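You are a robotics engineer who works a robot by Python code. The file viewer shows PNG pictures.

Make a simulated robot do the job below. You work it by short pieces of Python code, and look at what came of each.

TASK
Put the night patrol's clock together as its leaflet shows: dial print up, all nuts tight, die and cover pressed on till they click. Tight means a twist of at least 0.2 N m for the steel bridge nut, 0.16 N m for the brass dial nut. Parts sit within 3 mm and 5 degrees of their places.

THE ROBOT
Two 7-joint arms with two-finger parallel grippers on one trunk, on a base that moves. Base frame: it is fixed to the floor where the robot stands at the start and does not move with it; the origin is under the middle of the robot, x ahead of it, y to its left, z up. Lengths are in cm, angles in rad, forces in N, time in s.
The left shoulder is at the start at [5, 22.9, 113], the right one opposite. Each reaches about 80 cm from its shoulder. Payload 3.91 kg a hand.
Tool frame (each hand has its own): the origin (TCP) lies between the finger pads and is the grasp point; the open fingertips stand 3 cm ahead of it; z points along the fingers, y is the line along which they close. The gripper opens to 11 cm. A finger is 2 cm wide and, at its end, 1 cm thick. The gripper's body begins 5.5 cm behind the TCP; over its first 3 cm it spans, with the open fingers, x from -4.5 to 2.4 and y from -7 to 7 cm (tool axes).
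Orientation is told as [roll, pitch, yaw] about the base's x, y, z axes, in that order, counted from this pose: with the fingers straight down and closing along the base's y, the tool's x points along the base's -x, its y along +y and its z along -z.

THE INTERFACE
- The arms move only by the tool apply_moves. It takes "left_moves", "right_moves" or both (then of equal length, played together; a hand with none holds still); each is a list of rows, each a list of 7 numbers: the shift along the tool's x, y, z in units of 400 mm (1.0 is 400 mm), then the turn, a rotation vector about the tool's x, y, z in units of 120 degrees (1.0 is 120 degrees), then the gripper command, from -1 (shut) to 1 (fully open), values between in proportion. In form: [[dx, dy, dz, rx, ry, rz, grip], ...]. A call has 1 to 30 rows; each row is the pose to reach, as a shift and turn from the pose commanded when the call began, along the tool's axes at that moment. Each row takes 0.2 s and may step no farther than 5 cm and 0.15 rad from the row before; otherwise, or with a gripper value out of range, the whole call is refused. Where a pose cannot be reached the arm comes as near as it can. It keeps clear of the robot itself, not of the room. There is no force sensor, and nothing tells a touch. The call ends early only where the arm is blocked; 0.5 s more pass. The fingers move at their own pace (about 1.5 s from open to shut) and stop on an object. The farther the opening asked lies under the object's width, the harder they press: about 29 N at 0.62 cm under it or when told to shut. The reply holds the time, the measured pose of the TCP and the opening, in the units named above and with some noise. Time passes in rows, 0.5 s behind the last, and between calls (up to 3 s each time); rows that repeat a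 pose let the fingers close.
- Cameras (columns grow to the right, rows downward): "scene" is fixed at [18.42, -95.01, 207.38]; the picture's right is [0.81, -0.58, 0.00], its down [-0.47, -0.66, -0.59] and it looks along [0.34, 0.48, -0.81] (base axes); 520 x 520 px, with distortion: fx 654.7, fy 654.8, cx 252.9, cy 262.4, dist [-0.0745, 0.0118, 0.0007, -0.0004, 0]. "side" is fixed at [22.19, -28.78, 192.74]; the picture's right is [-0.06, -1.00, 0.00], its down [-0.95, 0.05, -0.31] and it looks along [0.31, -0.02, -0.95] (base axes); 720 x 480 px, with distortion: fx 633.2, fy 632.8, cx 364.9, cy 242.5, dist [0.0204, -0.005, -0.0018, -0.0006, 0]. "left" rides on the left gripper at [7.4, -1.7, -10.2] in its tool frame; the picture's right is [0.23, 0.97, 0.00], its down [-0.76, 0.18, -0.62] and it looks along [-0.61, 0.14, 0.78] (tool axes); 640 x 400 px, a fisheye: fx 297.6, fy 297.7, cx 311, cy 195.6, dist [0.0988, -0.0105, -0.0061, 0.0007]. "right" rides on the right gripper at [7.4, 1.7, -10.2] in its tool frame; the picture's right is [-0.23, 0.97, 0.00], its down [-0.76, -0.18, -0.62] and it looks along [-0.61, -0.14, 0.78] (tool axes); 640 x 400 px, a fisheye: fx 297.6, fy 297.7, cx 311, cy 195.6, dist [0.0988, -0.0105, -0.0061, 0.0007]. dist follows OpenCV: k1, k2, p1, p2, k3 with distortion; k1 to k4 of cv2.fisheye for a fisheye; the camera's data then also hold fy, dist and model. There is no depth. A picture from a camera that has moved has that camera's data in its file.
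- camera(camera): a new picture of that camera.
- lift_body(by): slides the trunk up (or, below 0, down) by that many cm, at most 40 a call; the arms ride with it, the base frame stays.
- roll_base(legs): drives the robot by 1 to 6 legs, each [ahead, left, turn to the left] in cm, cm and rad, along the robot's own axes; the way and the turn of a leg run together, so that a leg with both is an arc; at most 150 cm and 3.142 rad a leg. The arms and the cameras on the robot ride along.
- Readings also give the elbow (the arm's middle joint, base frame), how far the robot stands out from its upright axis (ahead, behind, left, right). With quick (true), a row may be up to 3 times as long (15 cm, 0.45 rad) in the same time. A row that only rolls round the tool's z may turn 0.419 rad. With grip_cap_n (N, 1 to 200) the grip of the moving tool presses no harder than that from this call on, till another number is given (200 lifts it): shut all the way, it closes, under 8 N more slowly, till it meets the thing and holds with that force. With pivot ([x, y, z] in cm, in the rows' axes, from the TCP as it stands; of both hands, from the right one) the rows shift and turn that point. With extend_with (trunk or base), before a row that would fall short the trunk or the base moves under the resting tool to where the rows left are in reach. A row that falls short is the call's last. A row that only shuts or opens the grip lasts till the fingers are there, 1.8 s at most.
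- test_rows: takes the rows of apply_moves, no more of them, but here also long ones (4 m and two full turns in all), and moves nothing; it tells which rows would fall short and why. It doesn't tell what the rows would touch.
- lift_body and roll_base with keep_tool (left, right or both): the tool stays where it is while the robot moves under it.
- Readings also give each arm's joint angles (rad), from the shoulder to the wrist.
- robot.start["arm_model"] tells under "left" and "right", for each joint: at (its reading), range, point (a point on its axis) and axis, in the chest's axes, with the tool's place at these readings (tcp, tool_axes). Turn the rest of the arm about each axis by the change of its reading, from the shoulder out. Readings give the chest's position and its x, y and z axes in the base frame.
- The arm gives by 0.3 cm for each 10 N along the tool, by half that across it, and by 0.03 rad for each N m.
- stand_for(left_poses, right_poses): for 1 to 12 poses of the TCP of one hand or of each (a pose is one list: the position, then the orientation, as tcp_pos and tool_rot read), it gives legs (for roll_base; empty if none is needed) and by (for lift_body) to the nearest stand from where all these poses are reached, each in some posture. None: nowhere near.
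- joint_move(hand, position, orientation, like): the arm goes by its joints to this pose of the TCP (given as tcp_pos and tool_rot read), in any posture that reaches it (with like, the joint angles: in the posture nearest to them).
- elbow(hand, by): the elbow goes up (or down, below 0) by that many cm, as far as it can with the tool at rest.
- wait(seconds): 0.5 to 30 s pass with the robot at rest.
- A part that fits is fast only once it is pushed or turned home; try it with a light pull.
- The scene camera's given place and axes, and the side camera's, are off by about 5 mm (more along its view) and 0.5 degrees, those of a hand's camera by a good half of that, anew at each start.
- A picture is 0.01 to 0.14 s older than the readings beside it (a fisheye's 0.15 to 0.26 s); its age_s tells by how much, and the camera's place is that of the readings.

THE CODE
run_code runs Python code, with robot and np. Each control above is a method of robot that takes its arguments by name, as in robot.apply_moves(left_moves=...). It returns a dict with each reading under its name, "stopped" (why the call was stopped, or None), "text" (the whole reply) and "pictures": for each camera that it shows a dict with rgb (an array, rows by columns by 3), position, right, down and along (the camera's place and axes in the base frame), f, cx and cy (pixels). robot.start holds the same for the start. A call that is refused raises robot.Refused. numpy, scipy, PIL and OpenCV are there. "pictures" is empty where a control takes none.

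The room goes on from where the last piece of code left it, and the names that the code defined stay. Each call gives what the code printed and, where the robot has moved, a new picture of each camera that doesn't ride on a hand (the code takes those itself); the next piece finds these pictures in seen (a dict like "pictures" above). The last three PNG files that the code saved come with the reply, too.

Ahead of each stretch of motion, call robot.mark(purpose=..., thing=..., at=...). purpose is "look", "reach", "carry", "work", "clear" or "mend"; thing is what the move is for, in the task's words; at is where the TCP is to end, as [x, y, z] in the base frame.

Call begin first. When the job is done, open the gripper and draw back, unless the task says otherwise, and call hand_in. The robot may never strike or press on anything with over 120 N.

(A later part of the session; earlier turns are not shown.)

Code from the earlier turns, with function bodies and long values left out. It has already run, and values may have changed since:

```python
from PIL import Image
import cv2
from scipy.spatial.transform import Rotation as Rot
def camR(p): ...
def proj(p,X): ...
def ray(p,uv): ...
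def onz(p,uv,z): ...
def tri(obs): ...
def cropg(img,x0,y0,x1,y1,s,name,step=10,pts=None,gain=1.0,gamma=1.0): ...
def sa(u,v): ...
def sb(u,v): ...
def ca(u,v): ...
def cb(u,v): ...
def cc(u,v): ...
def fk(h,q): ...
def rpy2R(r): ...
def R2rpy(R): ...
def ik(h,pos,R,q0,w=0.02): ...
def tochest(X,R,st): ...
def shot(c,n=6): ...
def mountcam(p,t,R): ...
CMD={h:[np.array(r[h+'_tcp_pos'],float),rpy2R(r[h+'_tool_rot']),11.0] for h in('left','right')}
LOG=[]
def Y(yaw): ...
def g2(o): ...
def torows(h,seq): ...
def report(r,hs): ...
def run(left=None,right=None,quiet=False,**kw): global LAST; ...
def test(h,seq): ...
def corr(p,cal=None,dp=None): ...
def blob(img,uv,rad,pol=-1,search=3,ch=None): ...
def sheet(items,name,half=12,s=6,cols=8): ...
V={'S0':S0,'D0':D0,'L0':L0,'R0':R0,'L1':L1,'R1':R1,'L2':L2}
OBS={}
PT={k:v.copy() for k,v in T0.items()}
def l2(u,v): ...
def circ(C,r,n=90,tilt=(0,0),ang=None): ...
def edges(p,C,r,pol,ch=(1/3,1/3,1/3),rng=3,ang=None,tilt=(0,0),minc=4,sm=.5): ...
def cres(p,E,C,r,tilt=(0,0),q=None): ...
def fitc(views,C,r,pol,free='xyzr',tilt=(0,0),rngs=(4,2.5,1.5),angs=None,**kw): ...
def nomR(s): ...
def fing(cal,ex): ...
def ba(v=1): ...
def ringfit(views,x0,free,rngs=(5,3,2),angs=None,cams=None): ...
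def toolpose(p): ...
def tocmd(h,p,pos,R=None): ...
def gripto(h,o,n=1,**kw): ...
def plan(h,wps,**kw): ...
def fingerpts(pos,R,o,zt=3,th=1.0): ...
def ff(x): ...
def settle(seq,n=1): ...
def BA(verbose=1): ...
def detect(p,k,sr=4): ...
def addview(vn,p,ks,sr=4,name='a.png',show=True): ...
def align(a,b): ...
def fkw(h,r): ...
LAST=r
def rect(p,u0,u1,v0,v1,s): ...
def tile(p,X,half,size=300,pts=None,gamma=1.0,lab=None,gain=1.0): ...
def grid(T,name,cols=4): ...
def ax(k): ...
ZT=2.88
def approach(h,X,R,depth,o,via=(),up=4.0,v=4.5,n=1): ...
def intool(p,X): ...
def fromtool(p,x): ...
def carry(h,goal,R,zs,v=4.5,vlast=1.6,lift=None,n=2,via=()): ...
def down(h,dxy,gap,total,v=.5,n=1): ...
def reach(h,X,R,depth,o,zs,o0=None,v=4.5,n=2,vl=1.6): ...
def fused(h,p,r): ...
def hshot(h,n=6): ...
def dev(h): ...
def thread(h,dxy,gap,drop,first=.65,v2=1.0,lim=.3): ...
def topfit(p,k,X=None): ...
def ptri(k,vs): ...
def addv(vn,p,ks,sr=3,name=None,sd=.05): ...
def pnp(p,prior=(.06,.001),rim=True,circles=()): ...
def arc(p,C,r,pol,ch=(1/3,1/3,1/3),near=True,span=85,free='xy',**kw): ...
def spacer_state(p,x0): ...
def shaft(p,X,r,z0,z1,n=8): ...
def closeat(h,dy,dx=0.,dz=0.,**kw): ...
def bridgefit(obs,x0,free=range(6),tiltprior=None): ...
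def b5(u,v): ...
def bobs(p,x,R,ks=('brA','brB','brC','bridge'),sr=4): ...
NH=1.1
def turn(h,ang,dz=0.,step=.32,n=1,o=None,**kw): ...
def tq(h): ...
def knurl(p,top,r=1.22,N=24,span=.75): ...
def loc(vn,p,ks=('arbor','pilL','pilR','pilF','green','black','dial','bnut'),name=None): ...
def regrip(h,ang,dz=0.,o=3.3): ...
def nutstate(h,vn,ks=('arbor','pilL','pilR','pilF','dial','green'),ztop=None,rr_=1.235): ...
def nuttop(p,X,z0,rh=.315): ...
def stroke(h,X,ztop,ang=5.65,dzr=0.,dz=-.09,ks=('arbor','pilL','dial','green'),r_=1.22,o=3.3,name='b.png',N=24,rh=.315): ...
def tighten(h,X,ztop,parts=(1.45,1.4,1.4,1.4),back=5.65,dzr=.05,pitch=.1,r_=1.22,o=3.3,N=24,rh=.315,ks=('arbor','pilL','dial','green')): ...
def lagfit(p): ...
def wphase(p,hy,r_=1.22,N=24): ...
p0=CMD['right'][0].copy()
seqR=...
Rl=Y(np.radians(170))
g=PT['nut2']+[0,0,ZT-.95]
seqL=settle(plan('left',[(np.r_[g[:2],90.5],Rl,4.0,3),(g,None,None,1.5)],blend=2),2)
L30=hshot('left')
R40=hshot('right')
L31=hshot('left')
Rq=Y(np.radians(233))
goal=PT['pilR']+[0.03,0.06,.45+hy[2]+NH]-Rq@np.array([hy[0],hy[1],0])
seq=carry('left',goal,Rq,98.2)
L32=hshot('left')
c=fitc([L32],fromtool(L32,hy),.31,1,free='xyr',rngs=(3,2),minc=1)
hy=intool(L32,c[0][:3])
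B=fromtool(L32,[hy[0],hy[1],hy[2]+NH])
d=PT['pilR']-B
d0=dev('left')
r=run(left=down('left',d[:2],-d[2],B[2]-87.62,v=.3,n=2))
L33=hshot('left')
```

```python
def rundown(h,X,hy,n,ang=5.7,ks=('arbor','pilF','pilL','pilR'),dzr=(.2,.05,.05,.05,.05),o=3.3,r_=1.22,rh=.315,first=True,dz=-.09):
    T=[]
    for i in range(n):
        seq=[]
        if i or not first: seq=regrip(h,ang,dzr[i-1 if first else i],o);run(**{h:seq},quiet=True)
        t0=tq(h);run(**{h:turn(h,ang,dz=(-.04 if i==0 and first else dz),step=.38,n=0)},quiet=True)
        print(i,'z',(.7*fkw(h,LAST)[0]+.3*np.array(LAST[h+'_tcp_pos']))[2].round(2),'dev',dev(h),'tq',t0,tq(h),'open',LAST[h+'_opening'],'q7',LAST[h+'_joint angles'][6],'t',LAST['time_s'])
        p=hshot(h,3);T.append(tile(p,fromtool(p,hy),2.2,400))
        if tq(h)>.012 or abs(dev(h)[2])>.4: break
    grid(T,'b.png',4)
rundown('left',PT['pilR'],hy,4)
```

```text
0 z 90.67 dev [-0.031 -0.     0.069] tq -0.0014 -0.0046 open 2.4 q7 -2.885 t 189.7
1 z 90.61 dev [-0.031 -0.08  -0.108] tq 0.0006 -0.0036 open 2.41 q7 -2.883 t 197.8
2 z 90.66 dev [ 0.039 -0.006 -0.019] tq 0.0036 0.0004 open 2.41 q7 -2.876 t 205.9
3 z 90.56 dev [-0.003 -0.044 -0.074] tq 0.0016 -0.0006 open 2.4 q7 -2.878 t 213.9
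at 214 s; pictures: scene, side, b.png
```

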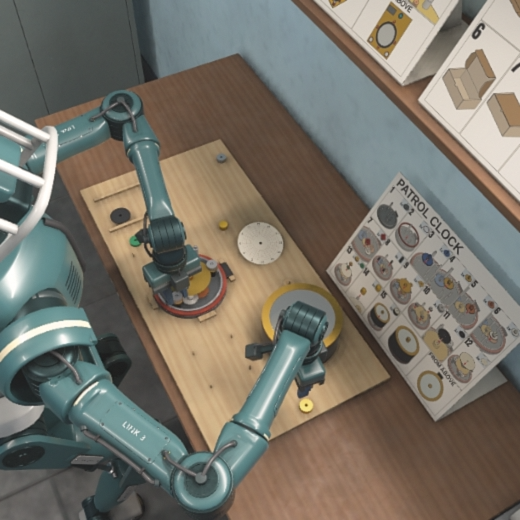

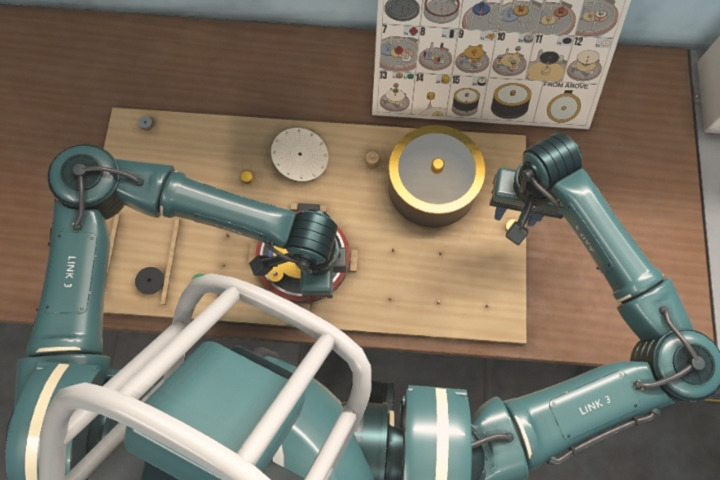

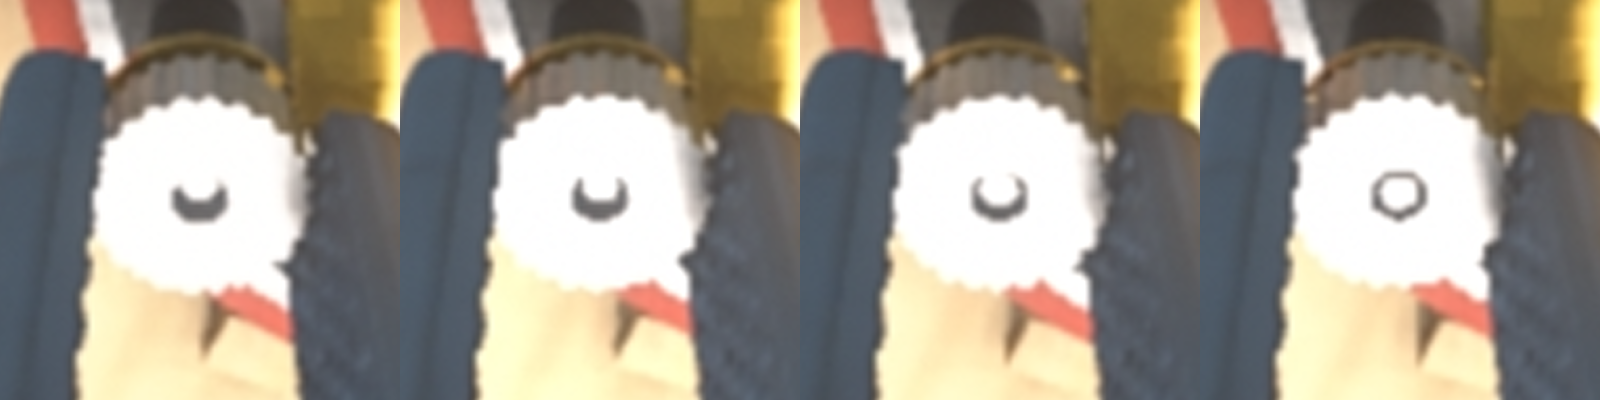

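```python
def finish(h,X,hy,back=5.0,first=3.7,more=(.42,.42),dzr=.06,o=3.3,r_=1.22,N=24,rh=.315):
    run(**{h:regrip(h,back,dzr,o)},quiet=True);p=hshot(h);T=[tile(p,fromtool(p,hy),2.2,400)];print('start',tq(h),wphase(p,hy,r_,N),LAST[h+'_opening'],dev(h))
    for i,a in enumerate((first,)+tuple(more)):
        run(**{h:turn(h,a,dz=-.04 if i==0 else 0,step=.34 if i==0 else .21,n=2)},quiet=True);p=hshot(h);T.append(tile(p,fromtool(p,hy),2.2,400))
        print('turned',a,'tq',tq(h),wphase(p,hy,r_,N),'open',LAST[h+'_opening'],dev(h),'q7',LAST[h+'_joint angles'][6])
        if tq(h)>.0075: break
    grid(T,'b.png',4);return p
p=finish('left',PT['pilR'],hy)
```

```text
start 0.0046 (np.float64(-0.7), np.float64(-167.5), (1.92, 0.013), np.float64(10.5)) 2.41 [-0.01   0.012  0.057]
turned 3.7 tq 0.0074 (np.float64(-0.4), np.float64(-19.1), (2.78, 0.0325), np.float64(8.1)) open 2.3 [ 0.099 -0.063 -0.008] q7 -1.574
turned 0.42 tq -0.0016 (np.float64(0.1), np.float64(-43.2), (-2.87, 0.0202), np.float64(4.7)) open 2.32 [-0.066 -0.009 -0.022] q7 -1.998
turned 0.42 tq 0.0074 (np.float64(1.0), np.float64(-65.8), (3.38, 0.0159), np.float64(5.8)) open 2.39 [-0.079 -0.032 -0.047] q7 -2.416
at 224 s; pictures: scene, side, b.png
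```

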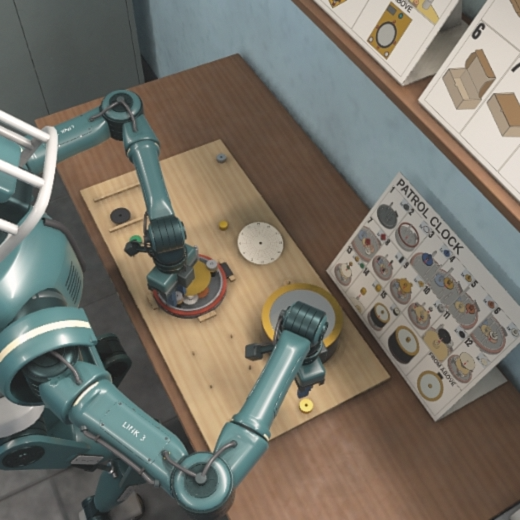

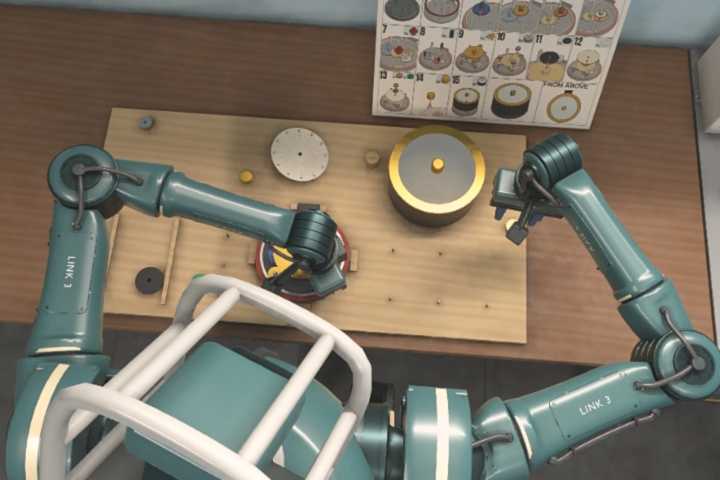

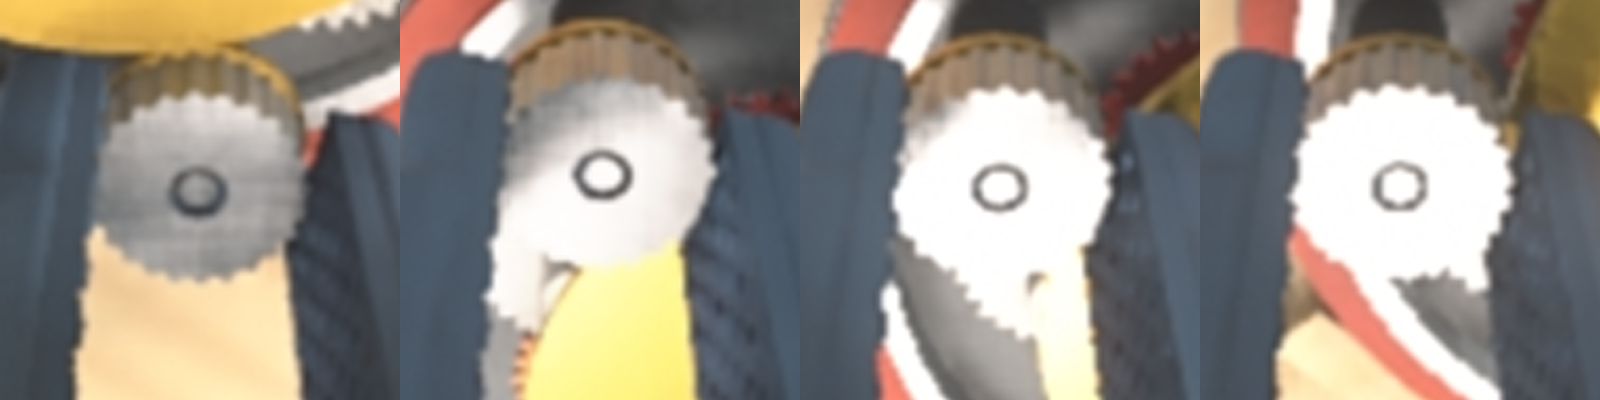

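```python
robot.mark(purpose='clear',thing='second steel bridge nut',at=[50,-23.3,98])
r=gripto('left',4.0);print(tq('left'))
p0=CMD['left'][0].copy();Rl=Y(np.radians(85));g=PT['nut1']+[0,0,ZT-.92]
seq=settle(plan('left',[(np.r_[p0[:2],98],Y(np.radians(-45)),None,3.5),(np.r_[g[:2],95],Y(np.radians(65)),None,4.5),(g+[0,0,2.5],Rl,None,3),(g,None,None,1.5)],blend=2.5),2)
test('left',seq)
robot.mark(purpose='reach',thing='third steel bridge nut',at=g.tolist())
r=run(left=seq);print(dev('left'))
L34=hshot('left')
c=fitc([L34],PT['nut1'],.31,1,free='xyr',rngs=(5,3,2),minc=1);hy=intool(L34,c[0][:3]);print(c[:3],hy)
cropg(L34['rgb'],0,0,640,300,2,'a.png',step=40)
```

```text
rows 1
left t=224.3 tcp=[ 50.19 -23.25  90.7 ] rot=[0.0, -0.002, -1.173] d=[ 0.103 -0.027  0.045] dR=[-0.002 -0.001  0.   ] open=3.98 q=[1.63, 0.145, -1.738, 1.902, -1.567, 1.401, -2.423] chest=[18.44, -14.75, 113.16]
0.0004
test 26 every row is in reach
rows 26
left t=229.6 tcp=[83.54  9.13 86.2 ] rot=[0.004, 0.001, 1.485] d=[ 0.036 -0.052 -0.149] dR=[-0.001  0.004  0.001] open=3.98 q=[1.511, 0.567, -1.772, 0.822, -1.447, 1.37, -1.272] chest=[18.5, -14.9, 113.13]
[ 0.007 -0.194 -0.118]
(array([83.539,  9.139, 84.389,  0.322,  0.   ,  0.   ]), np.float64(0.09), [90]) [-0.085 -0.052  1.904]
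at 230 s; pictures: scene, side, a.png
```

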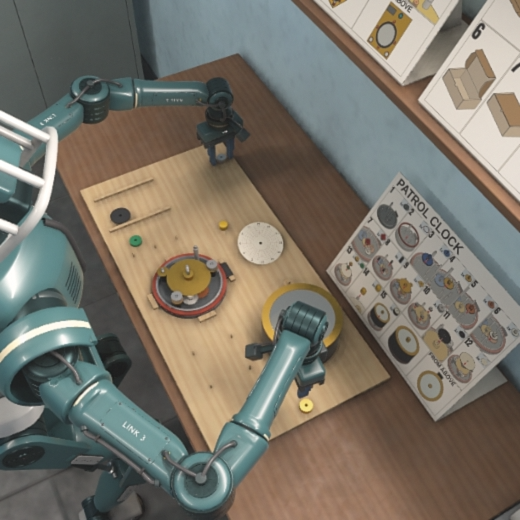

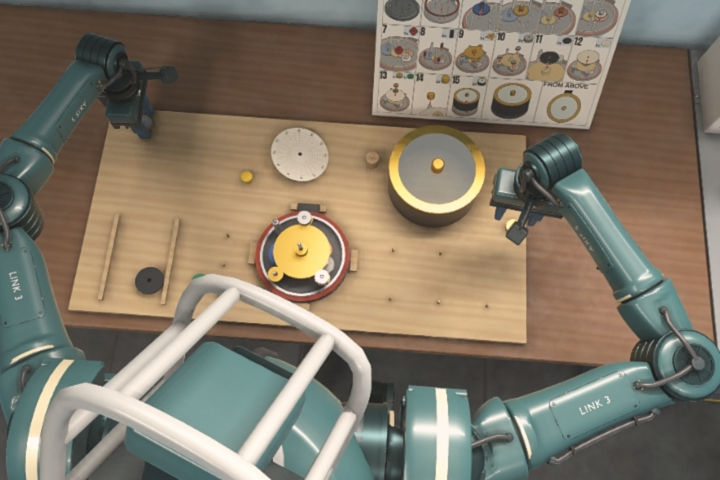

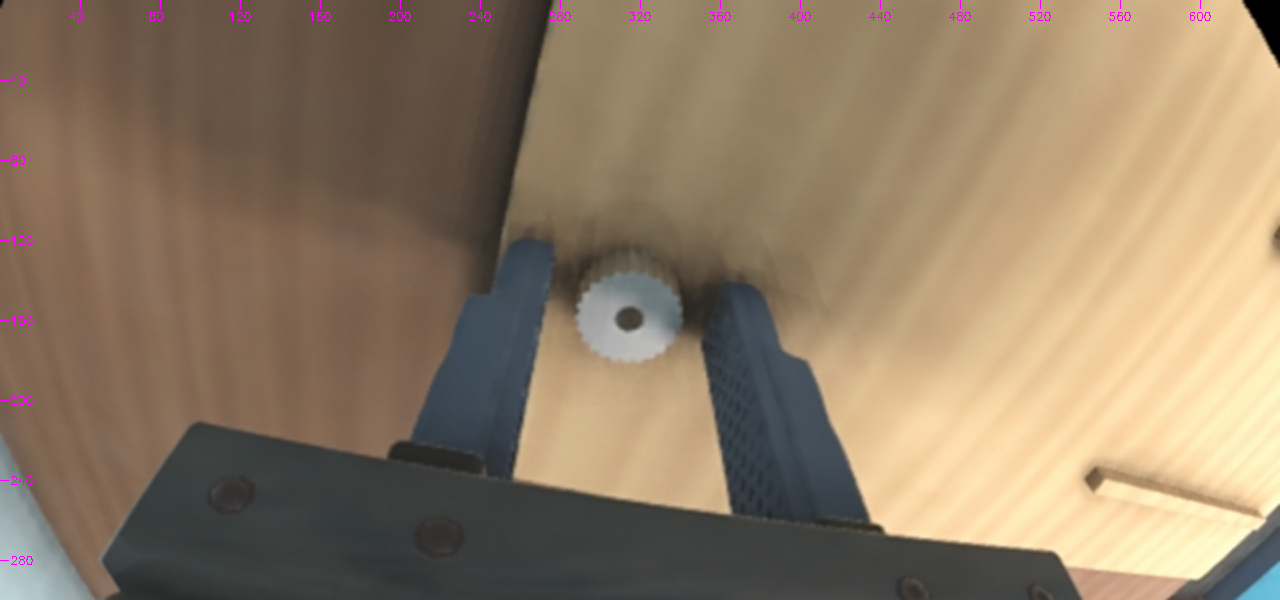

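```python
p=hshot('left');x=fitc([p],fromtool(p,hy),.31,0,free='xy',rngs=(3,2),minc=1);print(intool(p,x[0][:3]),x[1:3])
if np.hypot(*(intool(p,x[0][:3])-hy)[:2])<.1:
    robot.mark(purpose='reach',thing='third steel bridge nut',at=[83.5,9.2,86.3])
    closeat('left',-.06,dx=-.08)
    p=hshot('left');x=fitc([p],fromtool(p,[0,.015,1.904]),.31,0,free='xy',rngs=(4,2),minc=1);hy=intool(p,x[0][:3]);print(hy,x[1:3],LAST['left_opening'])
grid([tile(p,fromtool(p,hy),2.2,500,pts=circ(fromtool(p,hy),.31,24)),tile(p,fromtool(p,hy),2.2,500)],'b.png',2)
```

```text
[-0.083 -0.053  1.904] (np.float64(0.28), [90])
rows 2
left t=230.5 tcp=[83.66  9.14 86.2 ] rot=[0.004, 0.001, 1.485] d=[ 0.089 -0.117 -0.149] dR=[-0.001  0.004  0.001] open=2.41 q=[1.511, 0.567, -1.77, 0.815, -1.447, 1.37, -1.278] chest=[18.5, -14.9, 113.13]
[0.    0.015 1.904] (np.float64(0.3), [90]) 2.41
at 231 s; pictures: scene, side, b.png
```

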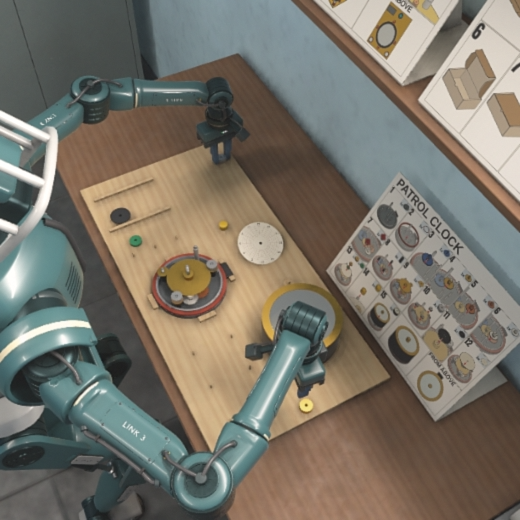

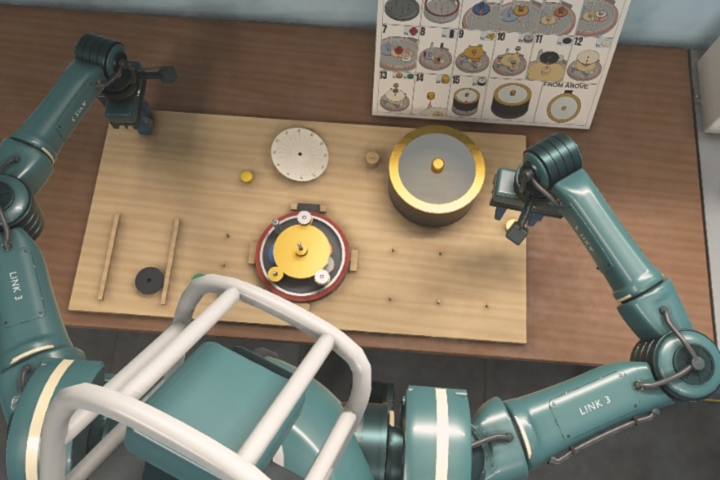

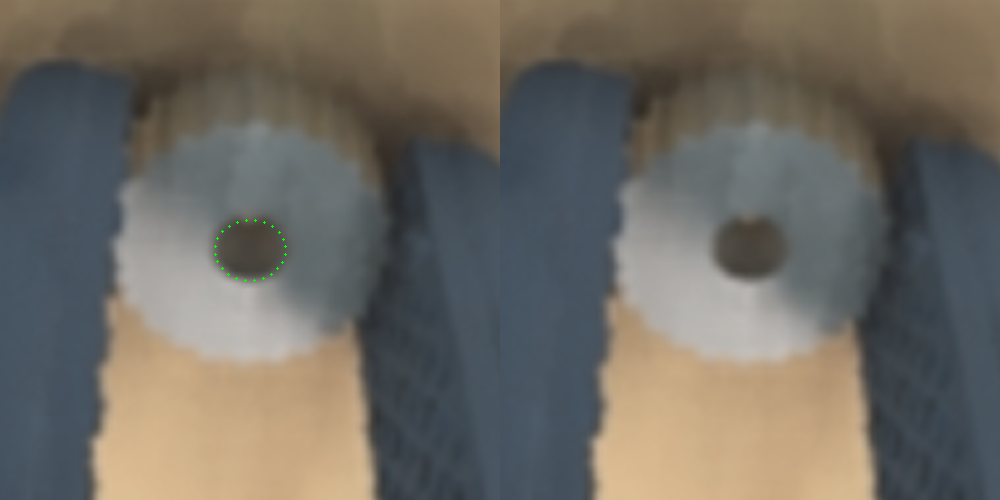

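```python
for st in ([0,.015,1.904],[-.05,-.03,1.904],[.05,.05,1.904]):
  for fr in ('xy','xyr'):
    x=fitc([p],fromtool(p,st),.31,1,free=fr,rngs=(4,2,1.5),minc=1);print(intool(p,x[0][:3]),x[0][3],x[1:3])
x=fitc([p],fromtool(p,hy),1.2,0,free='xyr',rngs=(3,2,1.5),minc=1);print(intool(p,x[0][:3]),x[0][3],x[1:3])
print(dev('left'))
```

```text
[-0.     0.016  1.904] 0.31 (np.float64(0.3), [90])
[0.015 0.011 1.904] 0.32732349348814366 (np.float64(0.1), [90])
[0.    0.016 1.904] 0.31 (np.float64(0.29), [90])
[0.015 0.011 1.904] 0.327309392387619 (np.float64(0.1), [90])
[0.001 0.018 1.904] 0.31 (np.float64(0.31), [90])
[0.015 0.011 1.904] 0.3274384743428949 (np.float64(0.1), [90])
[0.014 0.009 1.904] 1.2170868435146402 (np.float64(0.4), [82])
[ 0.057 -0.141 -0.068]
at 231 s; pictures: none, as the robot has not moved
```

```python
hy=np.array([.014,.011,1.904]);R=Y(np.radians(237))
goal=np.r_[PT['pilL'][:2],PT['pilL'][2]+.45+NH]-R@hy
seq=carry('left',goal,R,97,lift=92,n=2);print(goal,len(seq));test('left',seq)
robot.mark(purpose='carry',thing='third steel bridge nut',at=goal.round(1).tolist())
run(left=seq)
p=hshot('left');loc('L35',p,ks=('arbor','pilR','pilF','green','black','dial','bnut'),name='a.png')
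x=fitc([p],fromtool(p,hy),.327,1,free='xyr',rngs=(3,2,1.5),minc=1);print(intool(p,x[0][:3]),x[0][3],x[1:3])
print('hole',x[0][:3],'pin',PT['pilL'],x[0][:3]-PT['pilL'],dev('left'))
Image.fromarray(cv2.resize(p['rgb'],None,fx=1.6,fy=1.6,interpolation=cv2.INTER_CUBIC)).save('b.png')
```

```text
[ 51.236 -15.284  91.874] 28
test 28 every row is in reach
rows 28
left t=236.2 tcp=[ 51.12 -15.4   91.78] rot=[0.001, 0.0, -2.148] d=[-0.116 -0.116 -0.094] dR=[-0.001 -0.001 -0.001] open=2.41 q=[1.861, 0.372, -1.92, 2.117, -1.459, 1.229, 2.812] chest=[18.45, -14.76, 112.81]
pnp dp [ 0.059 -0.003  0.007] [0.402 0.007 0.636] rms 1.77 [('pilF', [-3.9, 1.8])] [(58, np.float64(0.11)), (49, np.float64(0.12))]
[0.024 0.008 1.904] 0.32202647765695397 (np.float64(0.1), [90])
hole [ 51.27  -15.32   89.917] pin [ 51.253 -15.278  88.42 ] [ 0.017 -0.042  1.497] [-0.042 -0.042 -0.093]
at 236 s; pictures: scene, side, a.png, b.png
```

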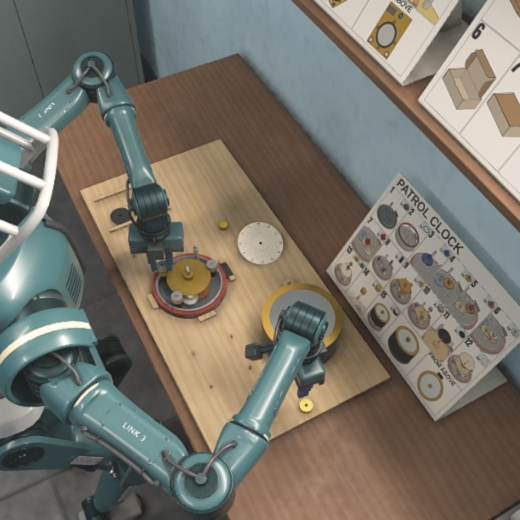

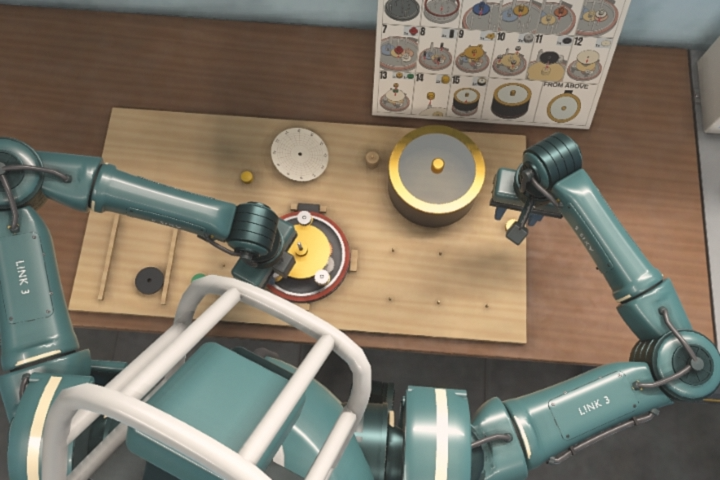

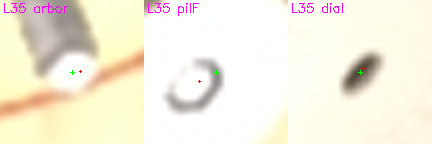

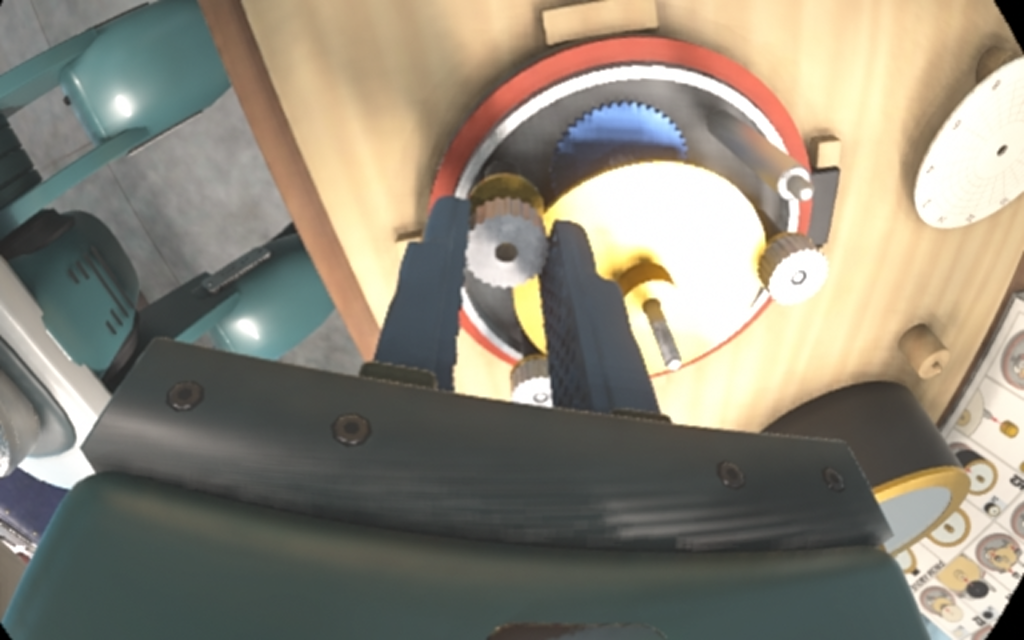

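```python
p.pop('dp');loc('L35',p,ks=('arbor','green','black','dial','bnut'))
x=fitc([p],fromtool(p,hy),.327,1,free='xyr',rngs=(3,2,1.5),minc=1);hy=intool(p,x[0][:3]);e=PT['pilL']-x[0][:3];print(hy,e)
zb=CMD['left'][0][2]-(hy[2]+NH);print('cmd bottom',zb)
if np.hypot(*e[:2])<.12:
    robot.mark(purpose='carry',thing='third steel bridge nut',at=[51.2,-15.3,90.6])
    run(left=down('left',e[:2],.45,zb-87.62,v=.35,n=1));print(dev('left'))
    p=hshot('left');grid([tile(p,fromtool(p,hy),2.2,500)],'b.png',1)
```

```text
pnp dp [ 0.06  -0.002  0.005] [0.358 0.065 0.746] rms 0.18 [] [(58, np.float64(0.11)), (49, np.float64(0.12))]
[0.024 0.008 1.904] [-0.018  0.041 -1.495]
cmd bottom 88.87020593564522
rows 6
left t=237.5 tcp=[ 51.24 -15.18  90.95] rot=[0.003, 0.0, -2.148] d=[0.022 0.063 0.326] dR=[-0.002 -0.003 -0.001] open=2.41 q=[1.841, 0.368, -1.937, 2.115, -1.489, 1.215, 2.82] chest=[18.41, -14.75, 112.83]
[0.008 0.009 0.217]
at 238 s; pictures: scene, side, b.png
```

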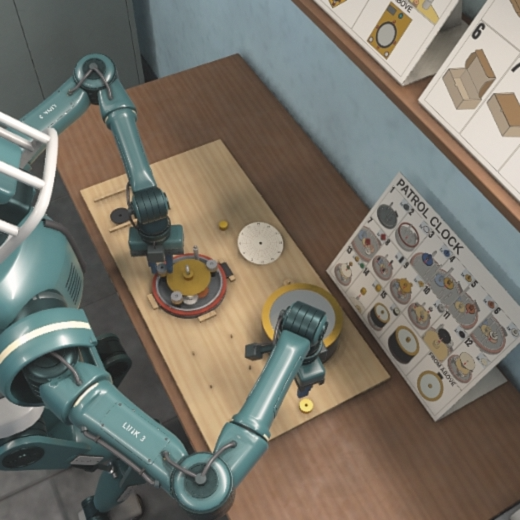

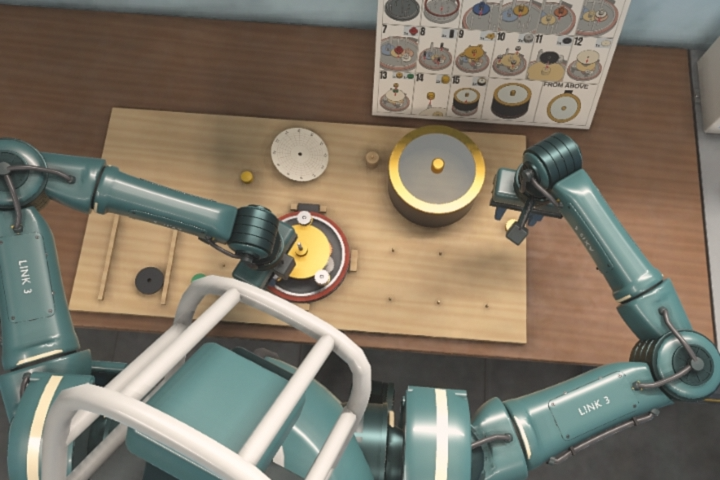

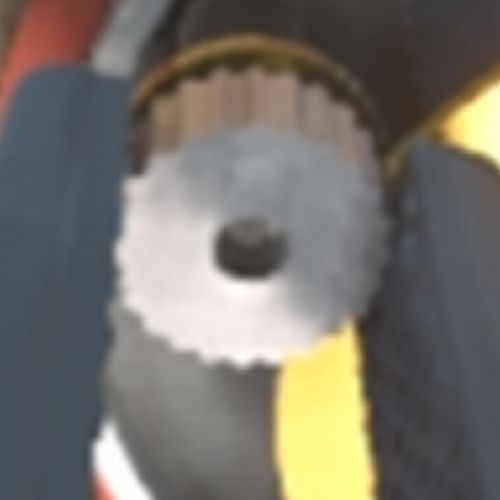

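```python
robot.mark(purpose='work',thing='third steel bridge nut',at=[51.2,-15.3,90.4])
rundown('left',PT['pilL'],hy,4)
```

```text
0 z 90.74 dev [ 0.017 -0.111  0.154] tq -0.0012 -0.0034 open 2.41 q7 -2.878 t 241.2
1 z 90.73 dev [ 0.063 -0.081  0.032] tq 0.0038 -0.0014 open 2.4 q7 -2.876 t 249.2
2 z 90.56 dev [ 0.128 -0.032 -0.095] tq 0.0038 -0.0004 open 2.37 q7 -2.873 t 257.2
3 z 90.51 dev [-0.009 -0.089 -0.104] tq 0.0007 -0.0054 open 2.34 q7 -2.876 t 265.2
at 265 s; pictures: scene, side, b.png
```

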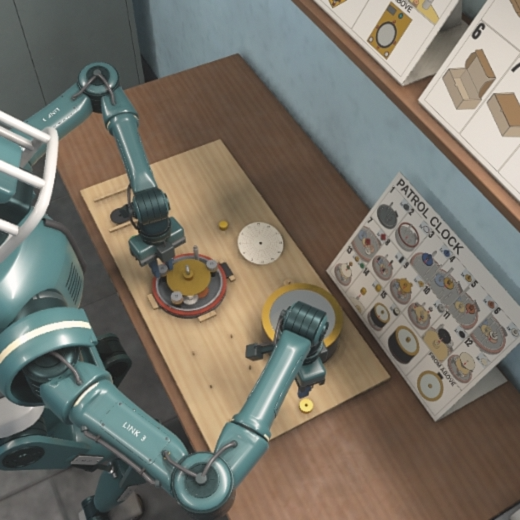

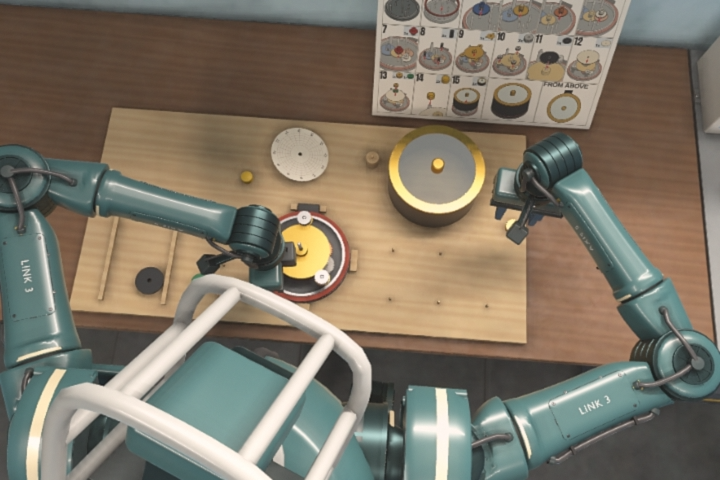

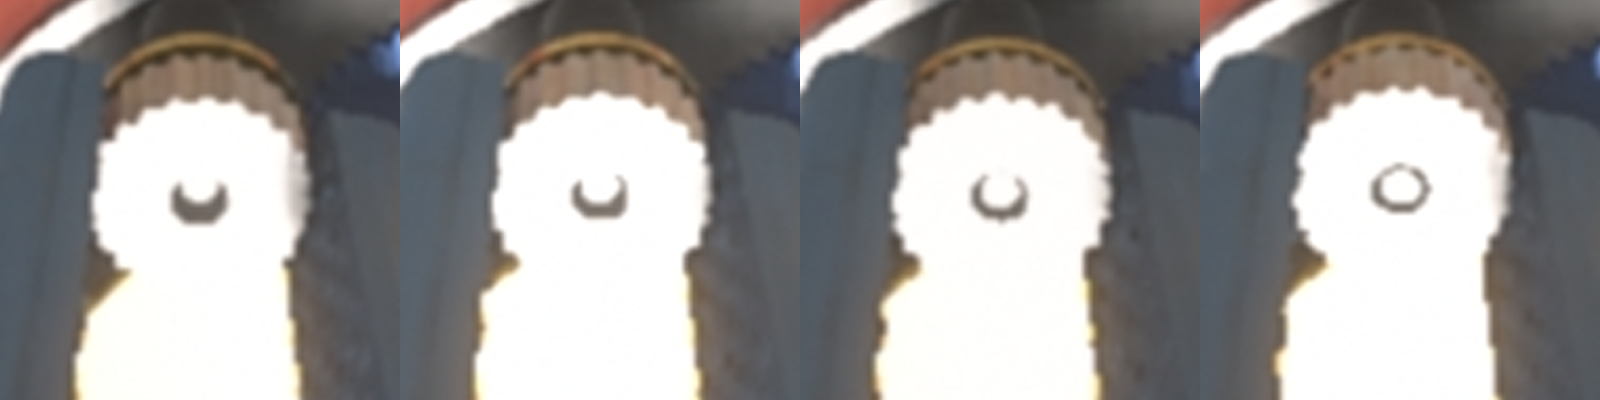

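```python
robot.mark(purpose='work',thing='third steel bridge nut',at=[51.2,-15.3,90.5])
p=finish('left',PT['pilL'],hy)
```

```text
start 0.0048 (np.float64(0.2), np.float64(-162.6), (-3.9, 0.016), np.float64(6.3)) 2.35 [ 0.    -0.02   0.053]
turned 3.7 tq -0.0014 (np.float64(1.2), np.float64(-13.8), (-3.39, 0.0153), np.float64(4.6)) open 2.31 [-0.011 -0.077 -0.002] q7 -1.578
turned 0.42 tq 0.0006 (np.float64(0.2), np.float64(-38.8), (3.64, 0.0143), np.float64(2.6)) open 2.37 [-0.019 -0.058 -0.065] q7 -1.993
turned 0.42 tq 0.0096 (np.float64(0.3), np.float64(-62.3), (2.08, 0.021), np.float64(10.6)) open 2.36 [ 0.017 -0.03  -0.079] q7 -2.407
at 275 s; pictures: scene, side, b.png
```

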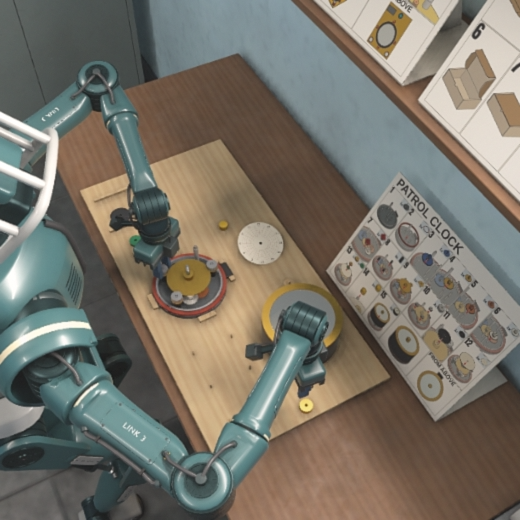

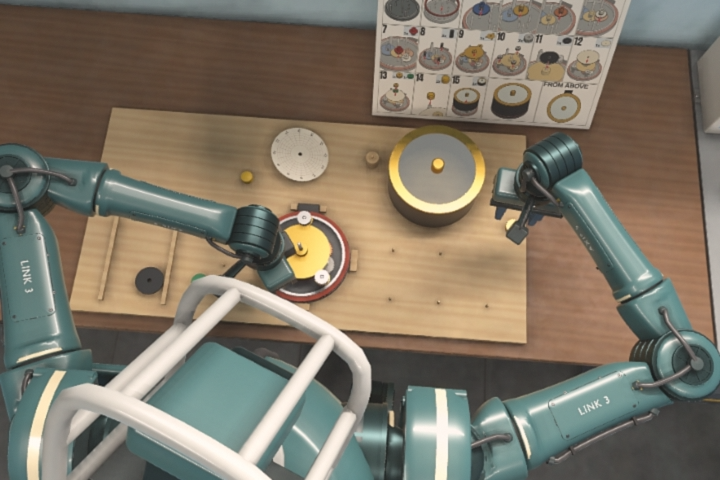

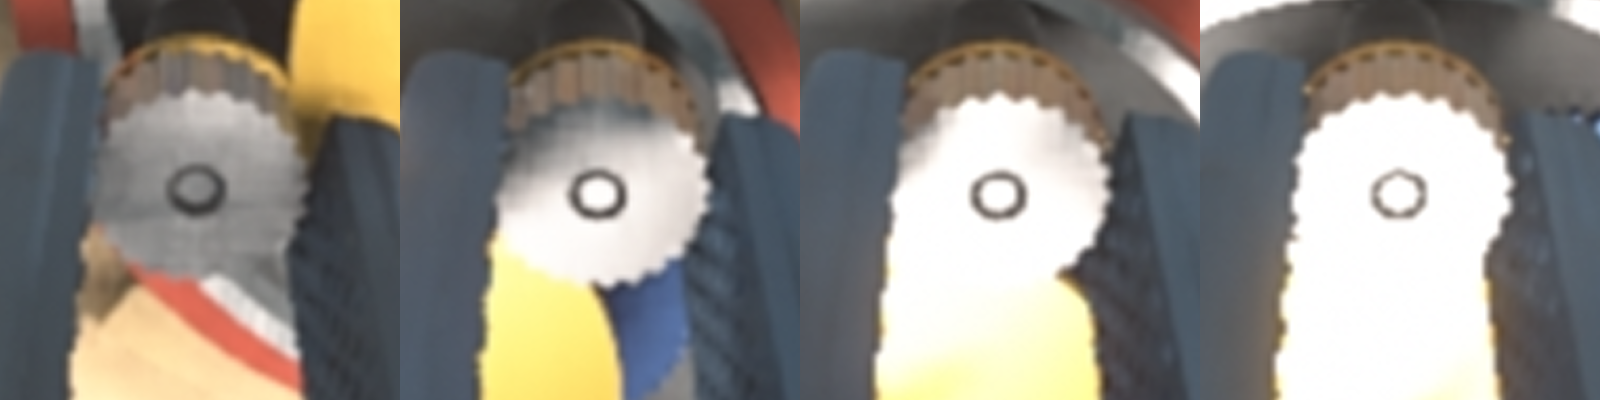

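```python
r=robot.camera(camera='left');print([k for k in r.keys()]);print(r['text'][:600])
print(toolpose(dict(p,dp=np.zeros(6)))[1]@CMD['left'][1].T)
def tqcam(h,n=10):
    o=[]
    for i in range(n):
        q=shot(h,1);o.append(Rot.from_matrix(toolpose(dict(q,dp=np.zeros(6)))[1]@CMD[h][1].T).as_rotvec())
    return np.mean(o,0),np.std(o,0)
print(tqcam('left'),tqcam('right'))
for h_,P_,R_,r_ in LOG[-14:]:
    print(h_,r_['time_s'],Rot.from_matrix(rpy2R(r_[h_+'_tool_rot'])@R_.T).as_rotvec()[2].round(4),Rot.from_matrix(fkw(h_,r_)[1]@R_.T).as_rotvec()[2].round(4),r_[h_+'_opening'],r_[h_+'_joint angles'][6])
```

```text
['stopped', 'text', 'taken', 'pictures']
taken
[[ 1.    -0.01   0.001]
 [ 0.01   1.    -0.   ]
 [-0.001  0.     1.   ]]
(array([0.   , 0.001, 0.01 ]), array([0., 0., 0.])) (array([-0.002, -0.004,  0.   ]), array([0., 0., 0.]))
left 230.5 0.0015 0.0006 2.41 -1.278
left 236.2 -0.0012 -0.0006 2.41 2.812
left 237.5 -0.0012 -0.0005 2.41 2.82
left 241.2 -0.0034 -0.0019 2.41 -2.878
left 245.6 0.0038 0.004 2.4 2.824
left 249.2 -0.0014 -0.0018 2.4 -2.876
left 253.6 0.0038 0.0022 2.38 2.824
left 257.2 -0.0004 -0.0016 2.37 -2.873
left 261.6 0.0007 0.0021 2.35 2.826
left 265.2 -0.0054 -0.003 2.34 -2.876
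left 269.4 0.0048 0.0048 2.35 2.122
left 272.3 -0.0014 -0.0016 2.31 -1.578
left 273.4 0.0006 0.0008 2.37 -1.993
left 274.6 0.0096 0.0091 2.36 -2.407
at 275 s; pictures: none, as the robot has not moved
```

```python
def vis(X,maxd=45):
    o=[]
    for k,q in V.items():
        if k.startswith('tmp') or q['cam'] not in('left','right'): continue
        c=corr(q);uv=proj(c,X)[0];d=np.linalg.norm(X-c['position'])
        if 10<uv[0]<630 and 10<uv[1]<(215+.12*abs(uv[0]-(540 if q['cam']=='right' else 90))) and d<maxd and (X-c['position'])@c['along']>0: o.append((round(d,1),k))
    return sorted(o)
vb=vis(PT['black']);print(vb)
grid([tile(V[k],PT['black'],4.5,380,gamma=.6,lab=k) for d,k in vb[:12]],'a.png',4)
s=shot('side');s2=shot('scene')
cropg(s['rgb'],370,0,630,135,5,'b.png',step=1000);cropg(s2['rgb'],325,170,520,420,4,'c.png',step=1000)
```

```text
[(np.float64(22.2), 'L20'), (np.float64(22.5), 'L24'), (np.float64(25.5), 'L10'), (np.float64(25.5), 'L9'), (np.float64(26.1), 'L8'), (np.float64(30.7), 'L7'), (np.float64(32.8), 'R5'), (np.float64(33.6), 'L22'), (np.float64(35.3), 'L12'), (np.float64(35.5), 'L2'), (np.float64(37.5), 'L26'), (np.float64(40.8), 'L18')]
at 275 s; pictures: a.png, b.png, c.png
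```

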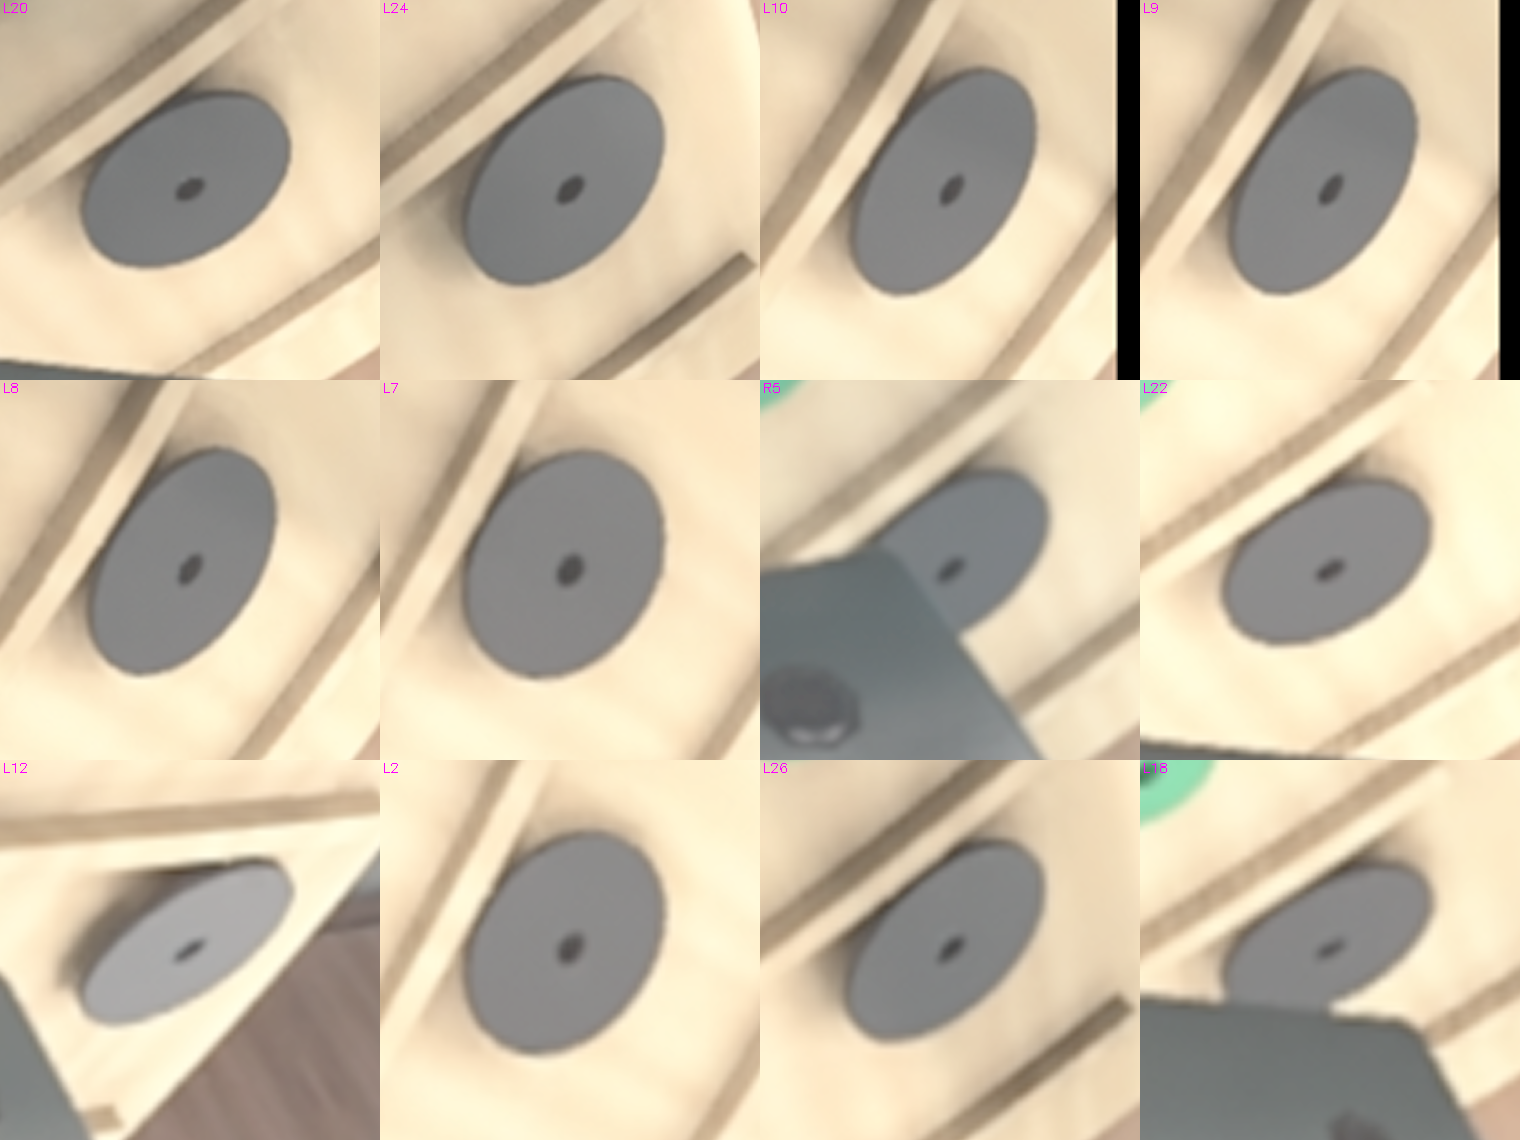

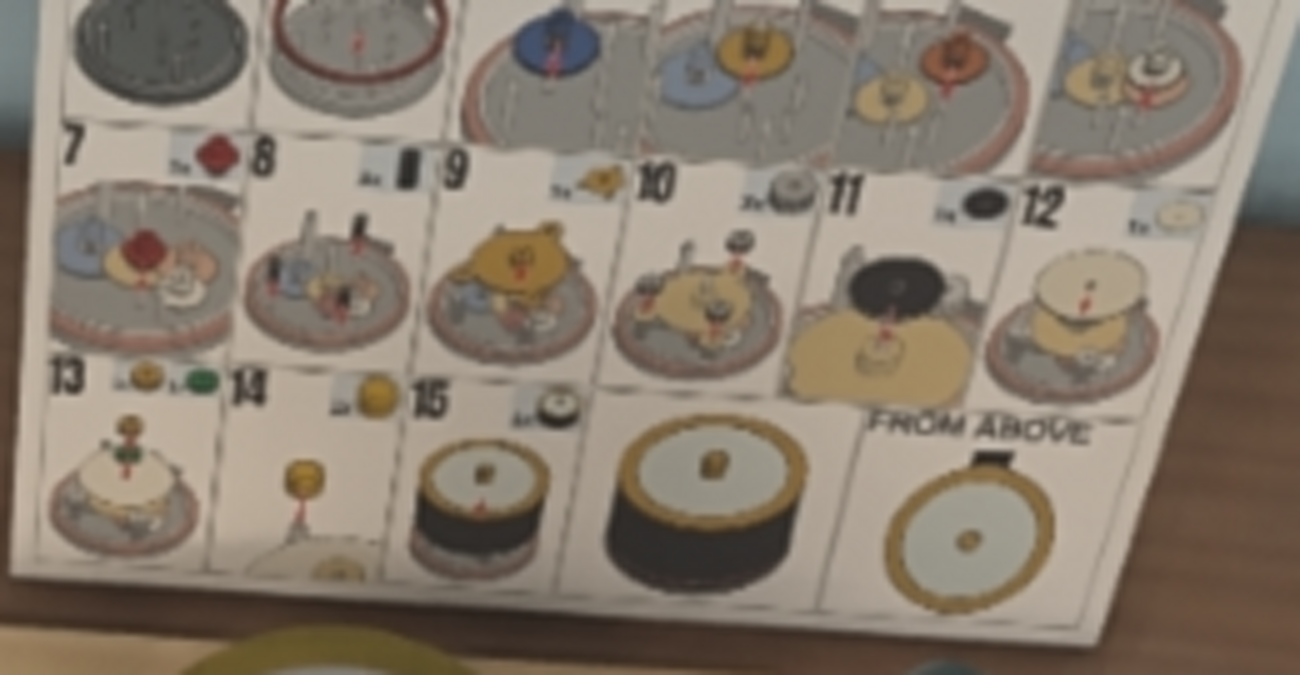

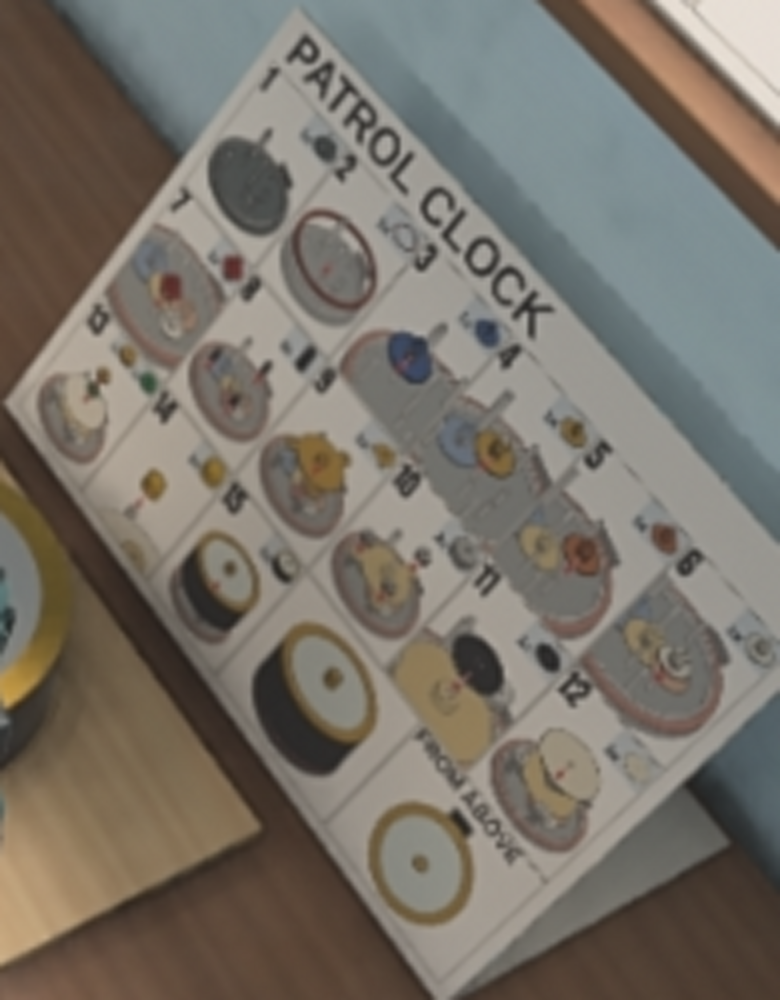

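```python
ks=['L20','L24','L10','L9','L8','L7','L22','L12','L2','L26']
views=[V[k] for k in ks]
def farang(q,C,span=80):
    d=corr(q)['position']-C;a=np.degrees(np.arctan2(d[1],d[0]))+180;return np.arange(a-span,a+span+1,4)
xb,e,n,E=fitc(views,PT['black'],2.5,1,free='xyzrab',angs=[farang(q,PT['black'],95) for q in views],rngs=(5,3,2,1.5));print(xb,e,n,np.degrees(xb[4:]))
xh,e,n,E=fitc(views,PT['black'],.35,1,free='xyzr',tilt=xb[4:],rngs=(2,1.5));print(xh,e,n)
grid([tile(V[k],PT['black'],3.6,380,gamma=.8,lab=k,pts=circ(xb[:3],xb[3],40,tilt=xb[4:])) for k in ks[:8]],'a.png',4)
grid([tile(V[k],PT['black'],4,700,gamma=.7,lab=k) for k in ['L12','L20']],'b.png',2)
```

```text
[52.331  7.238 84.263  2.48  -0.002 -0.001] 0.1 [48, 48, 48, 48, 48, 48, 48, 48, 48, 48] [-0.122 -0.058]
[52.332  7.226 84.284  0.329 -0.002 -0.001] 0.11 [90, 90, 90, 90, 90, 90, 90, 90, 90, 90]
at 275 s; pictures: a.png, b.png
```

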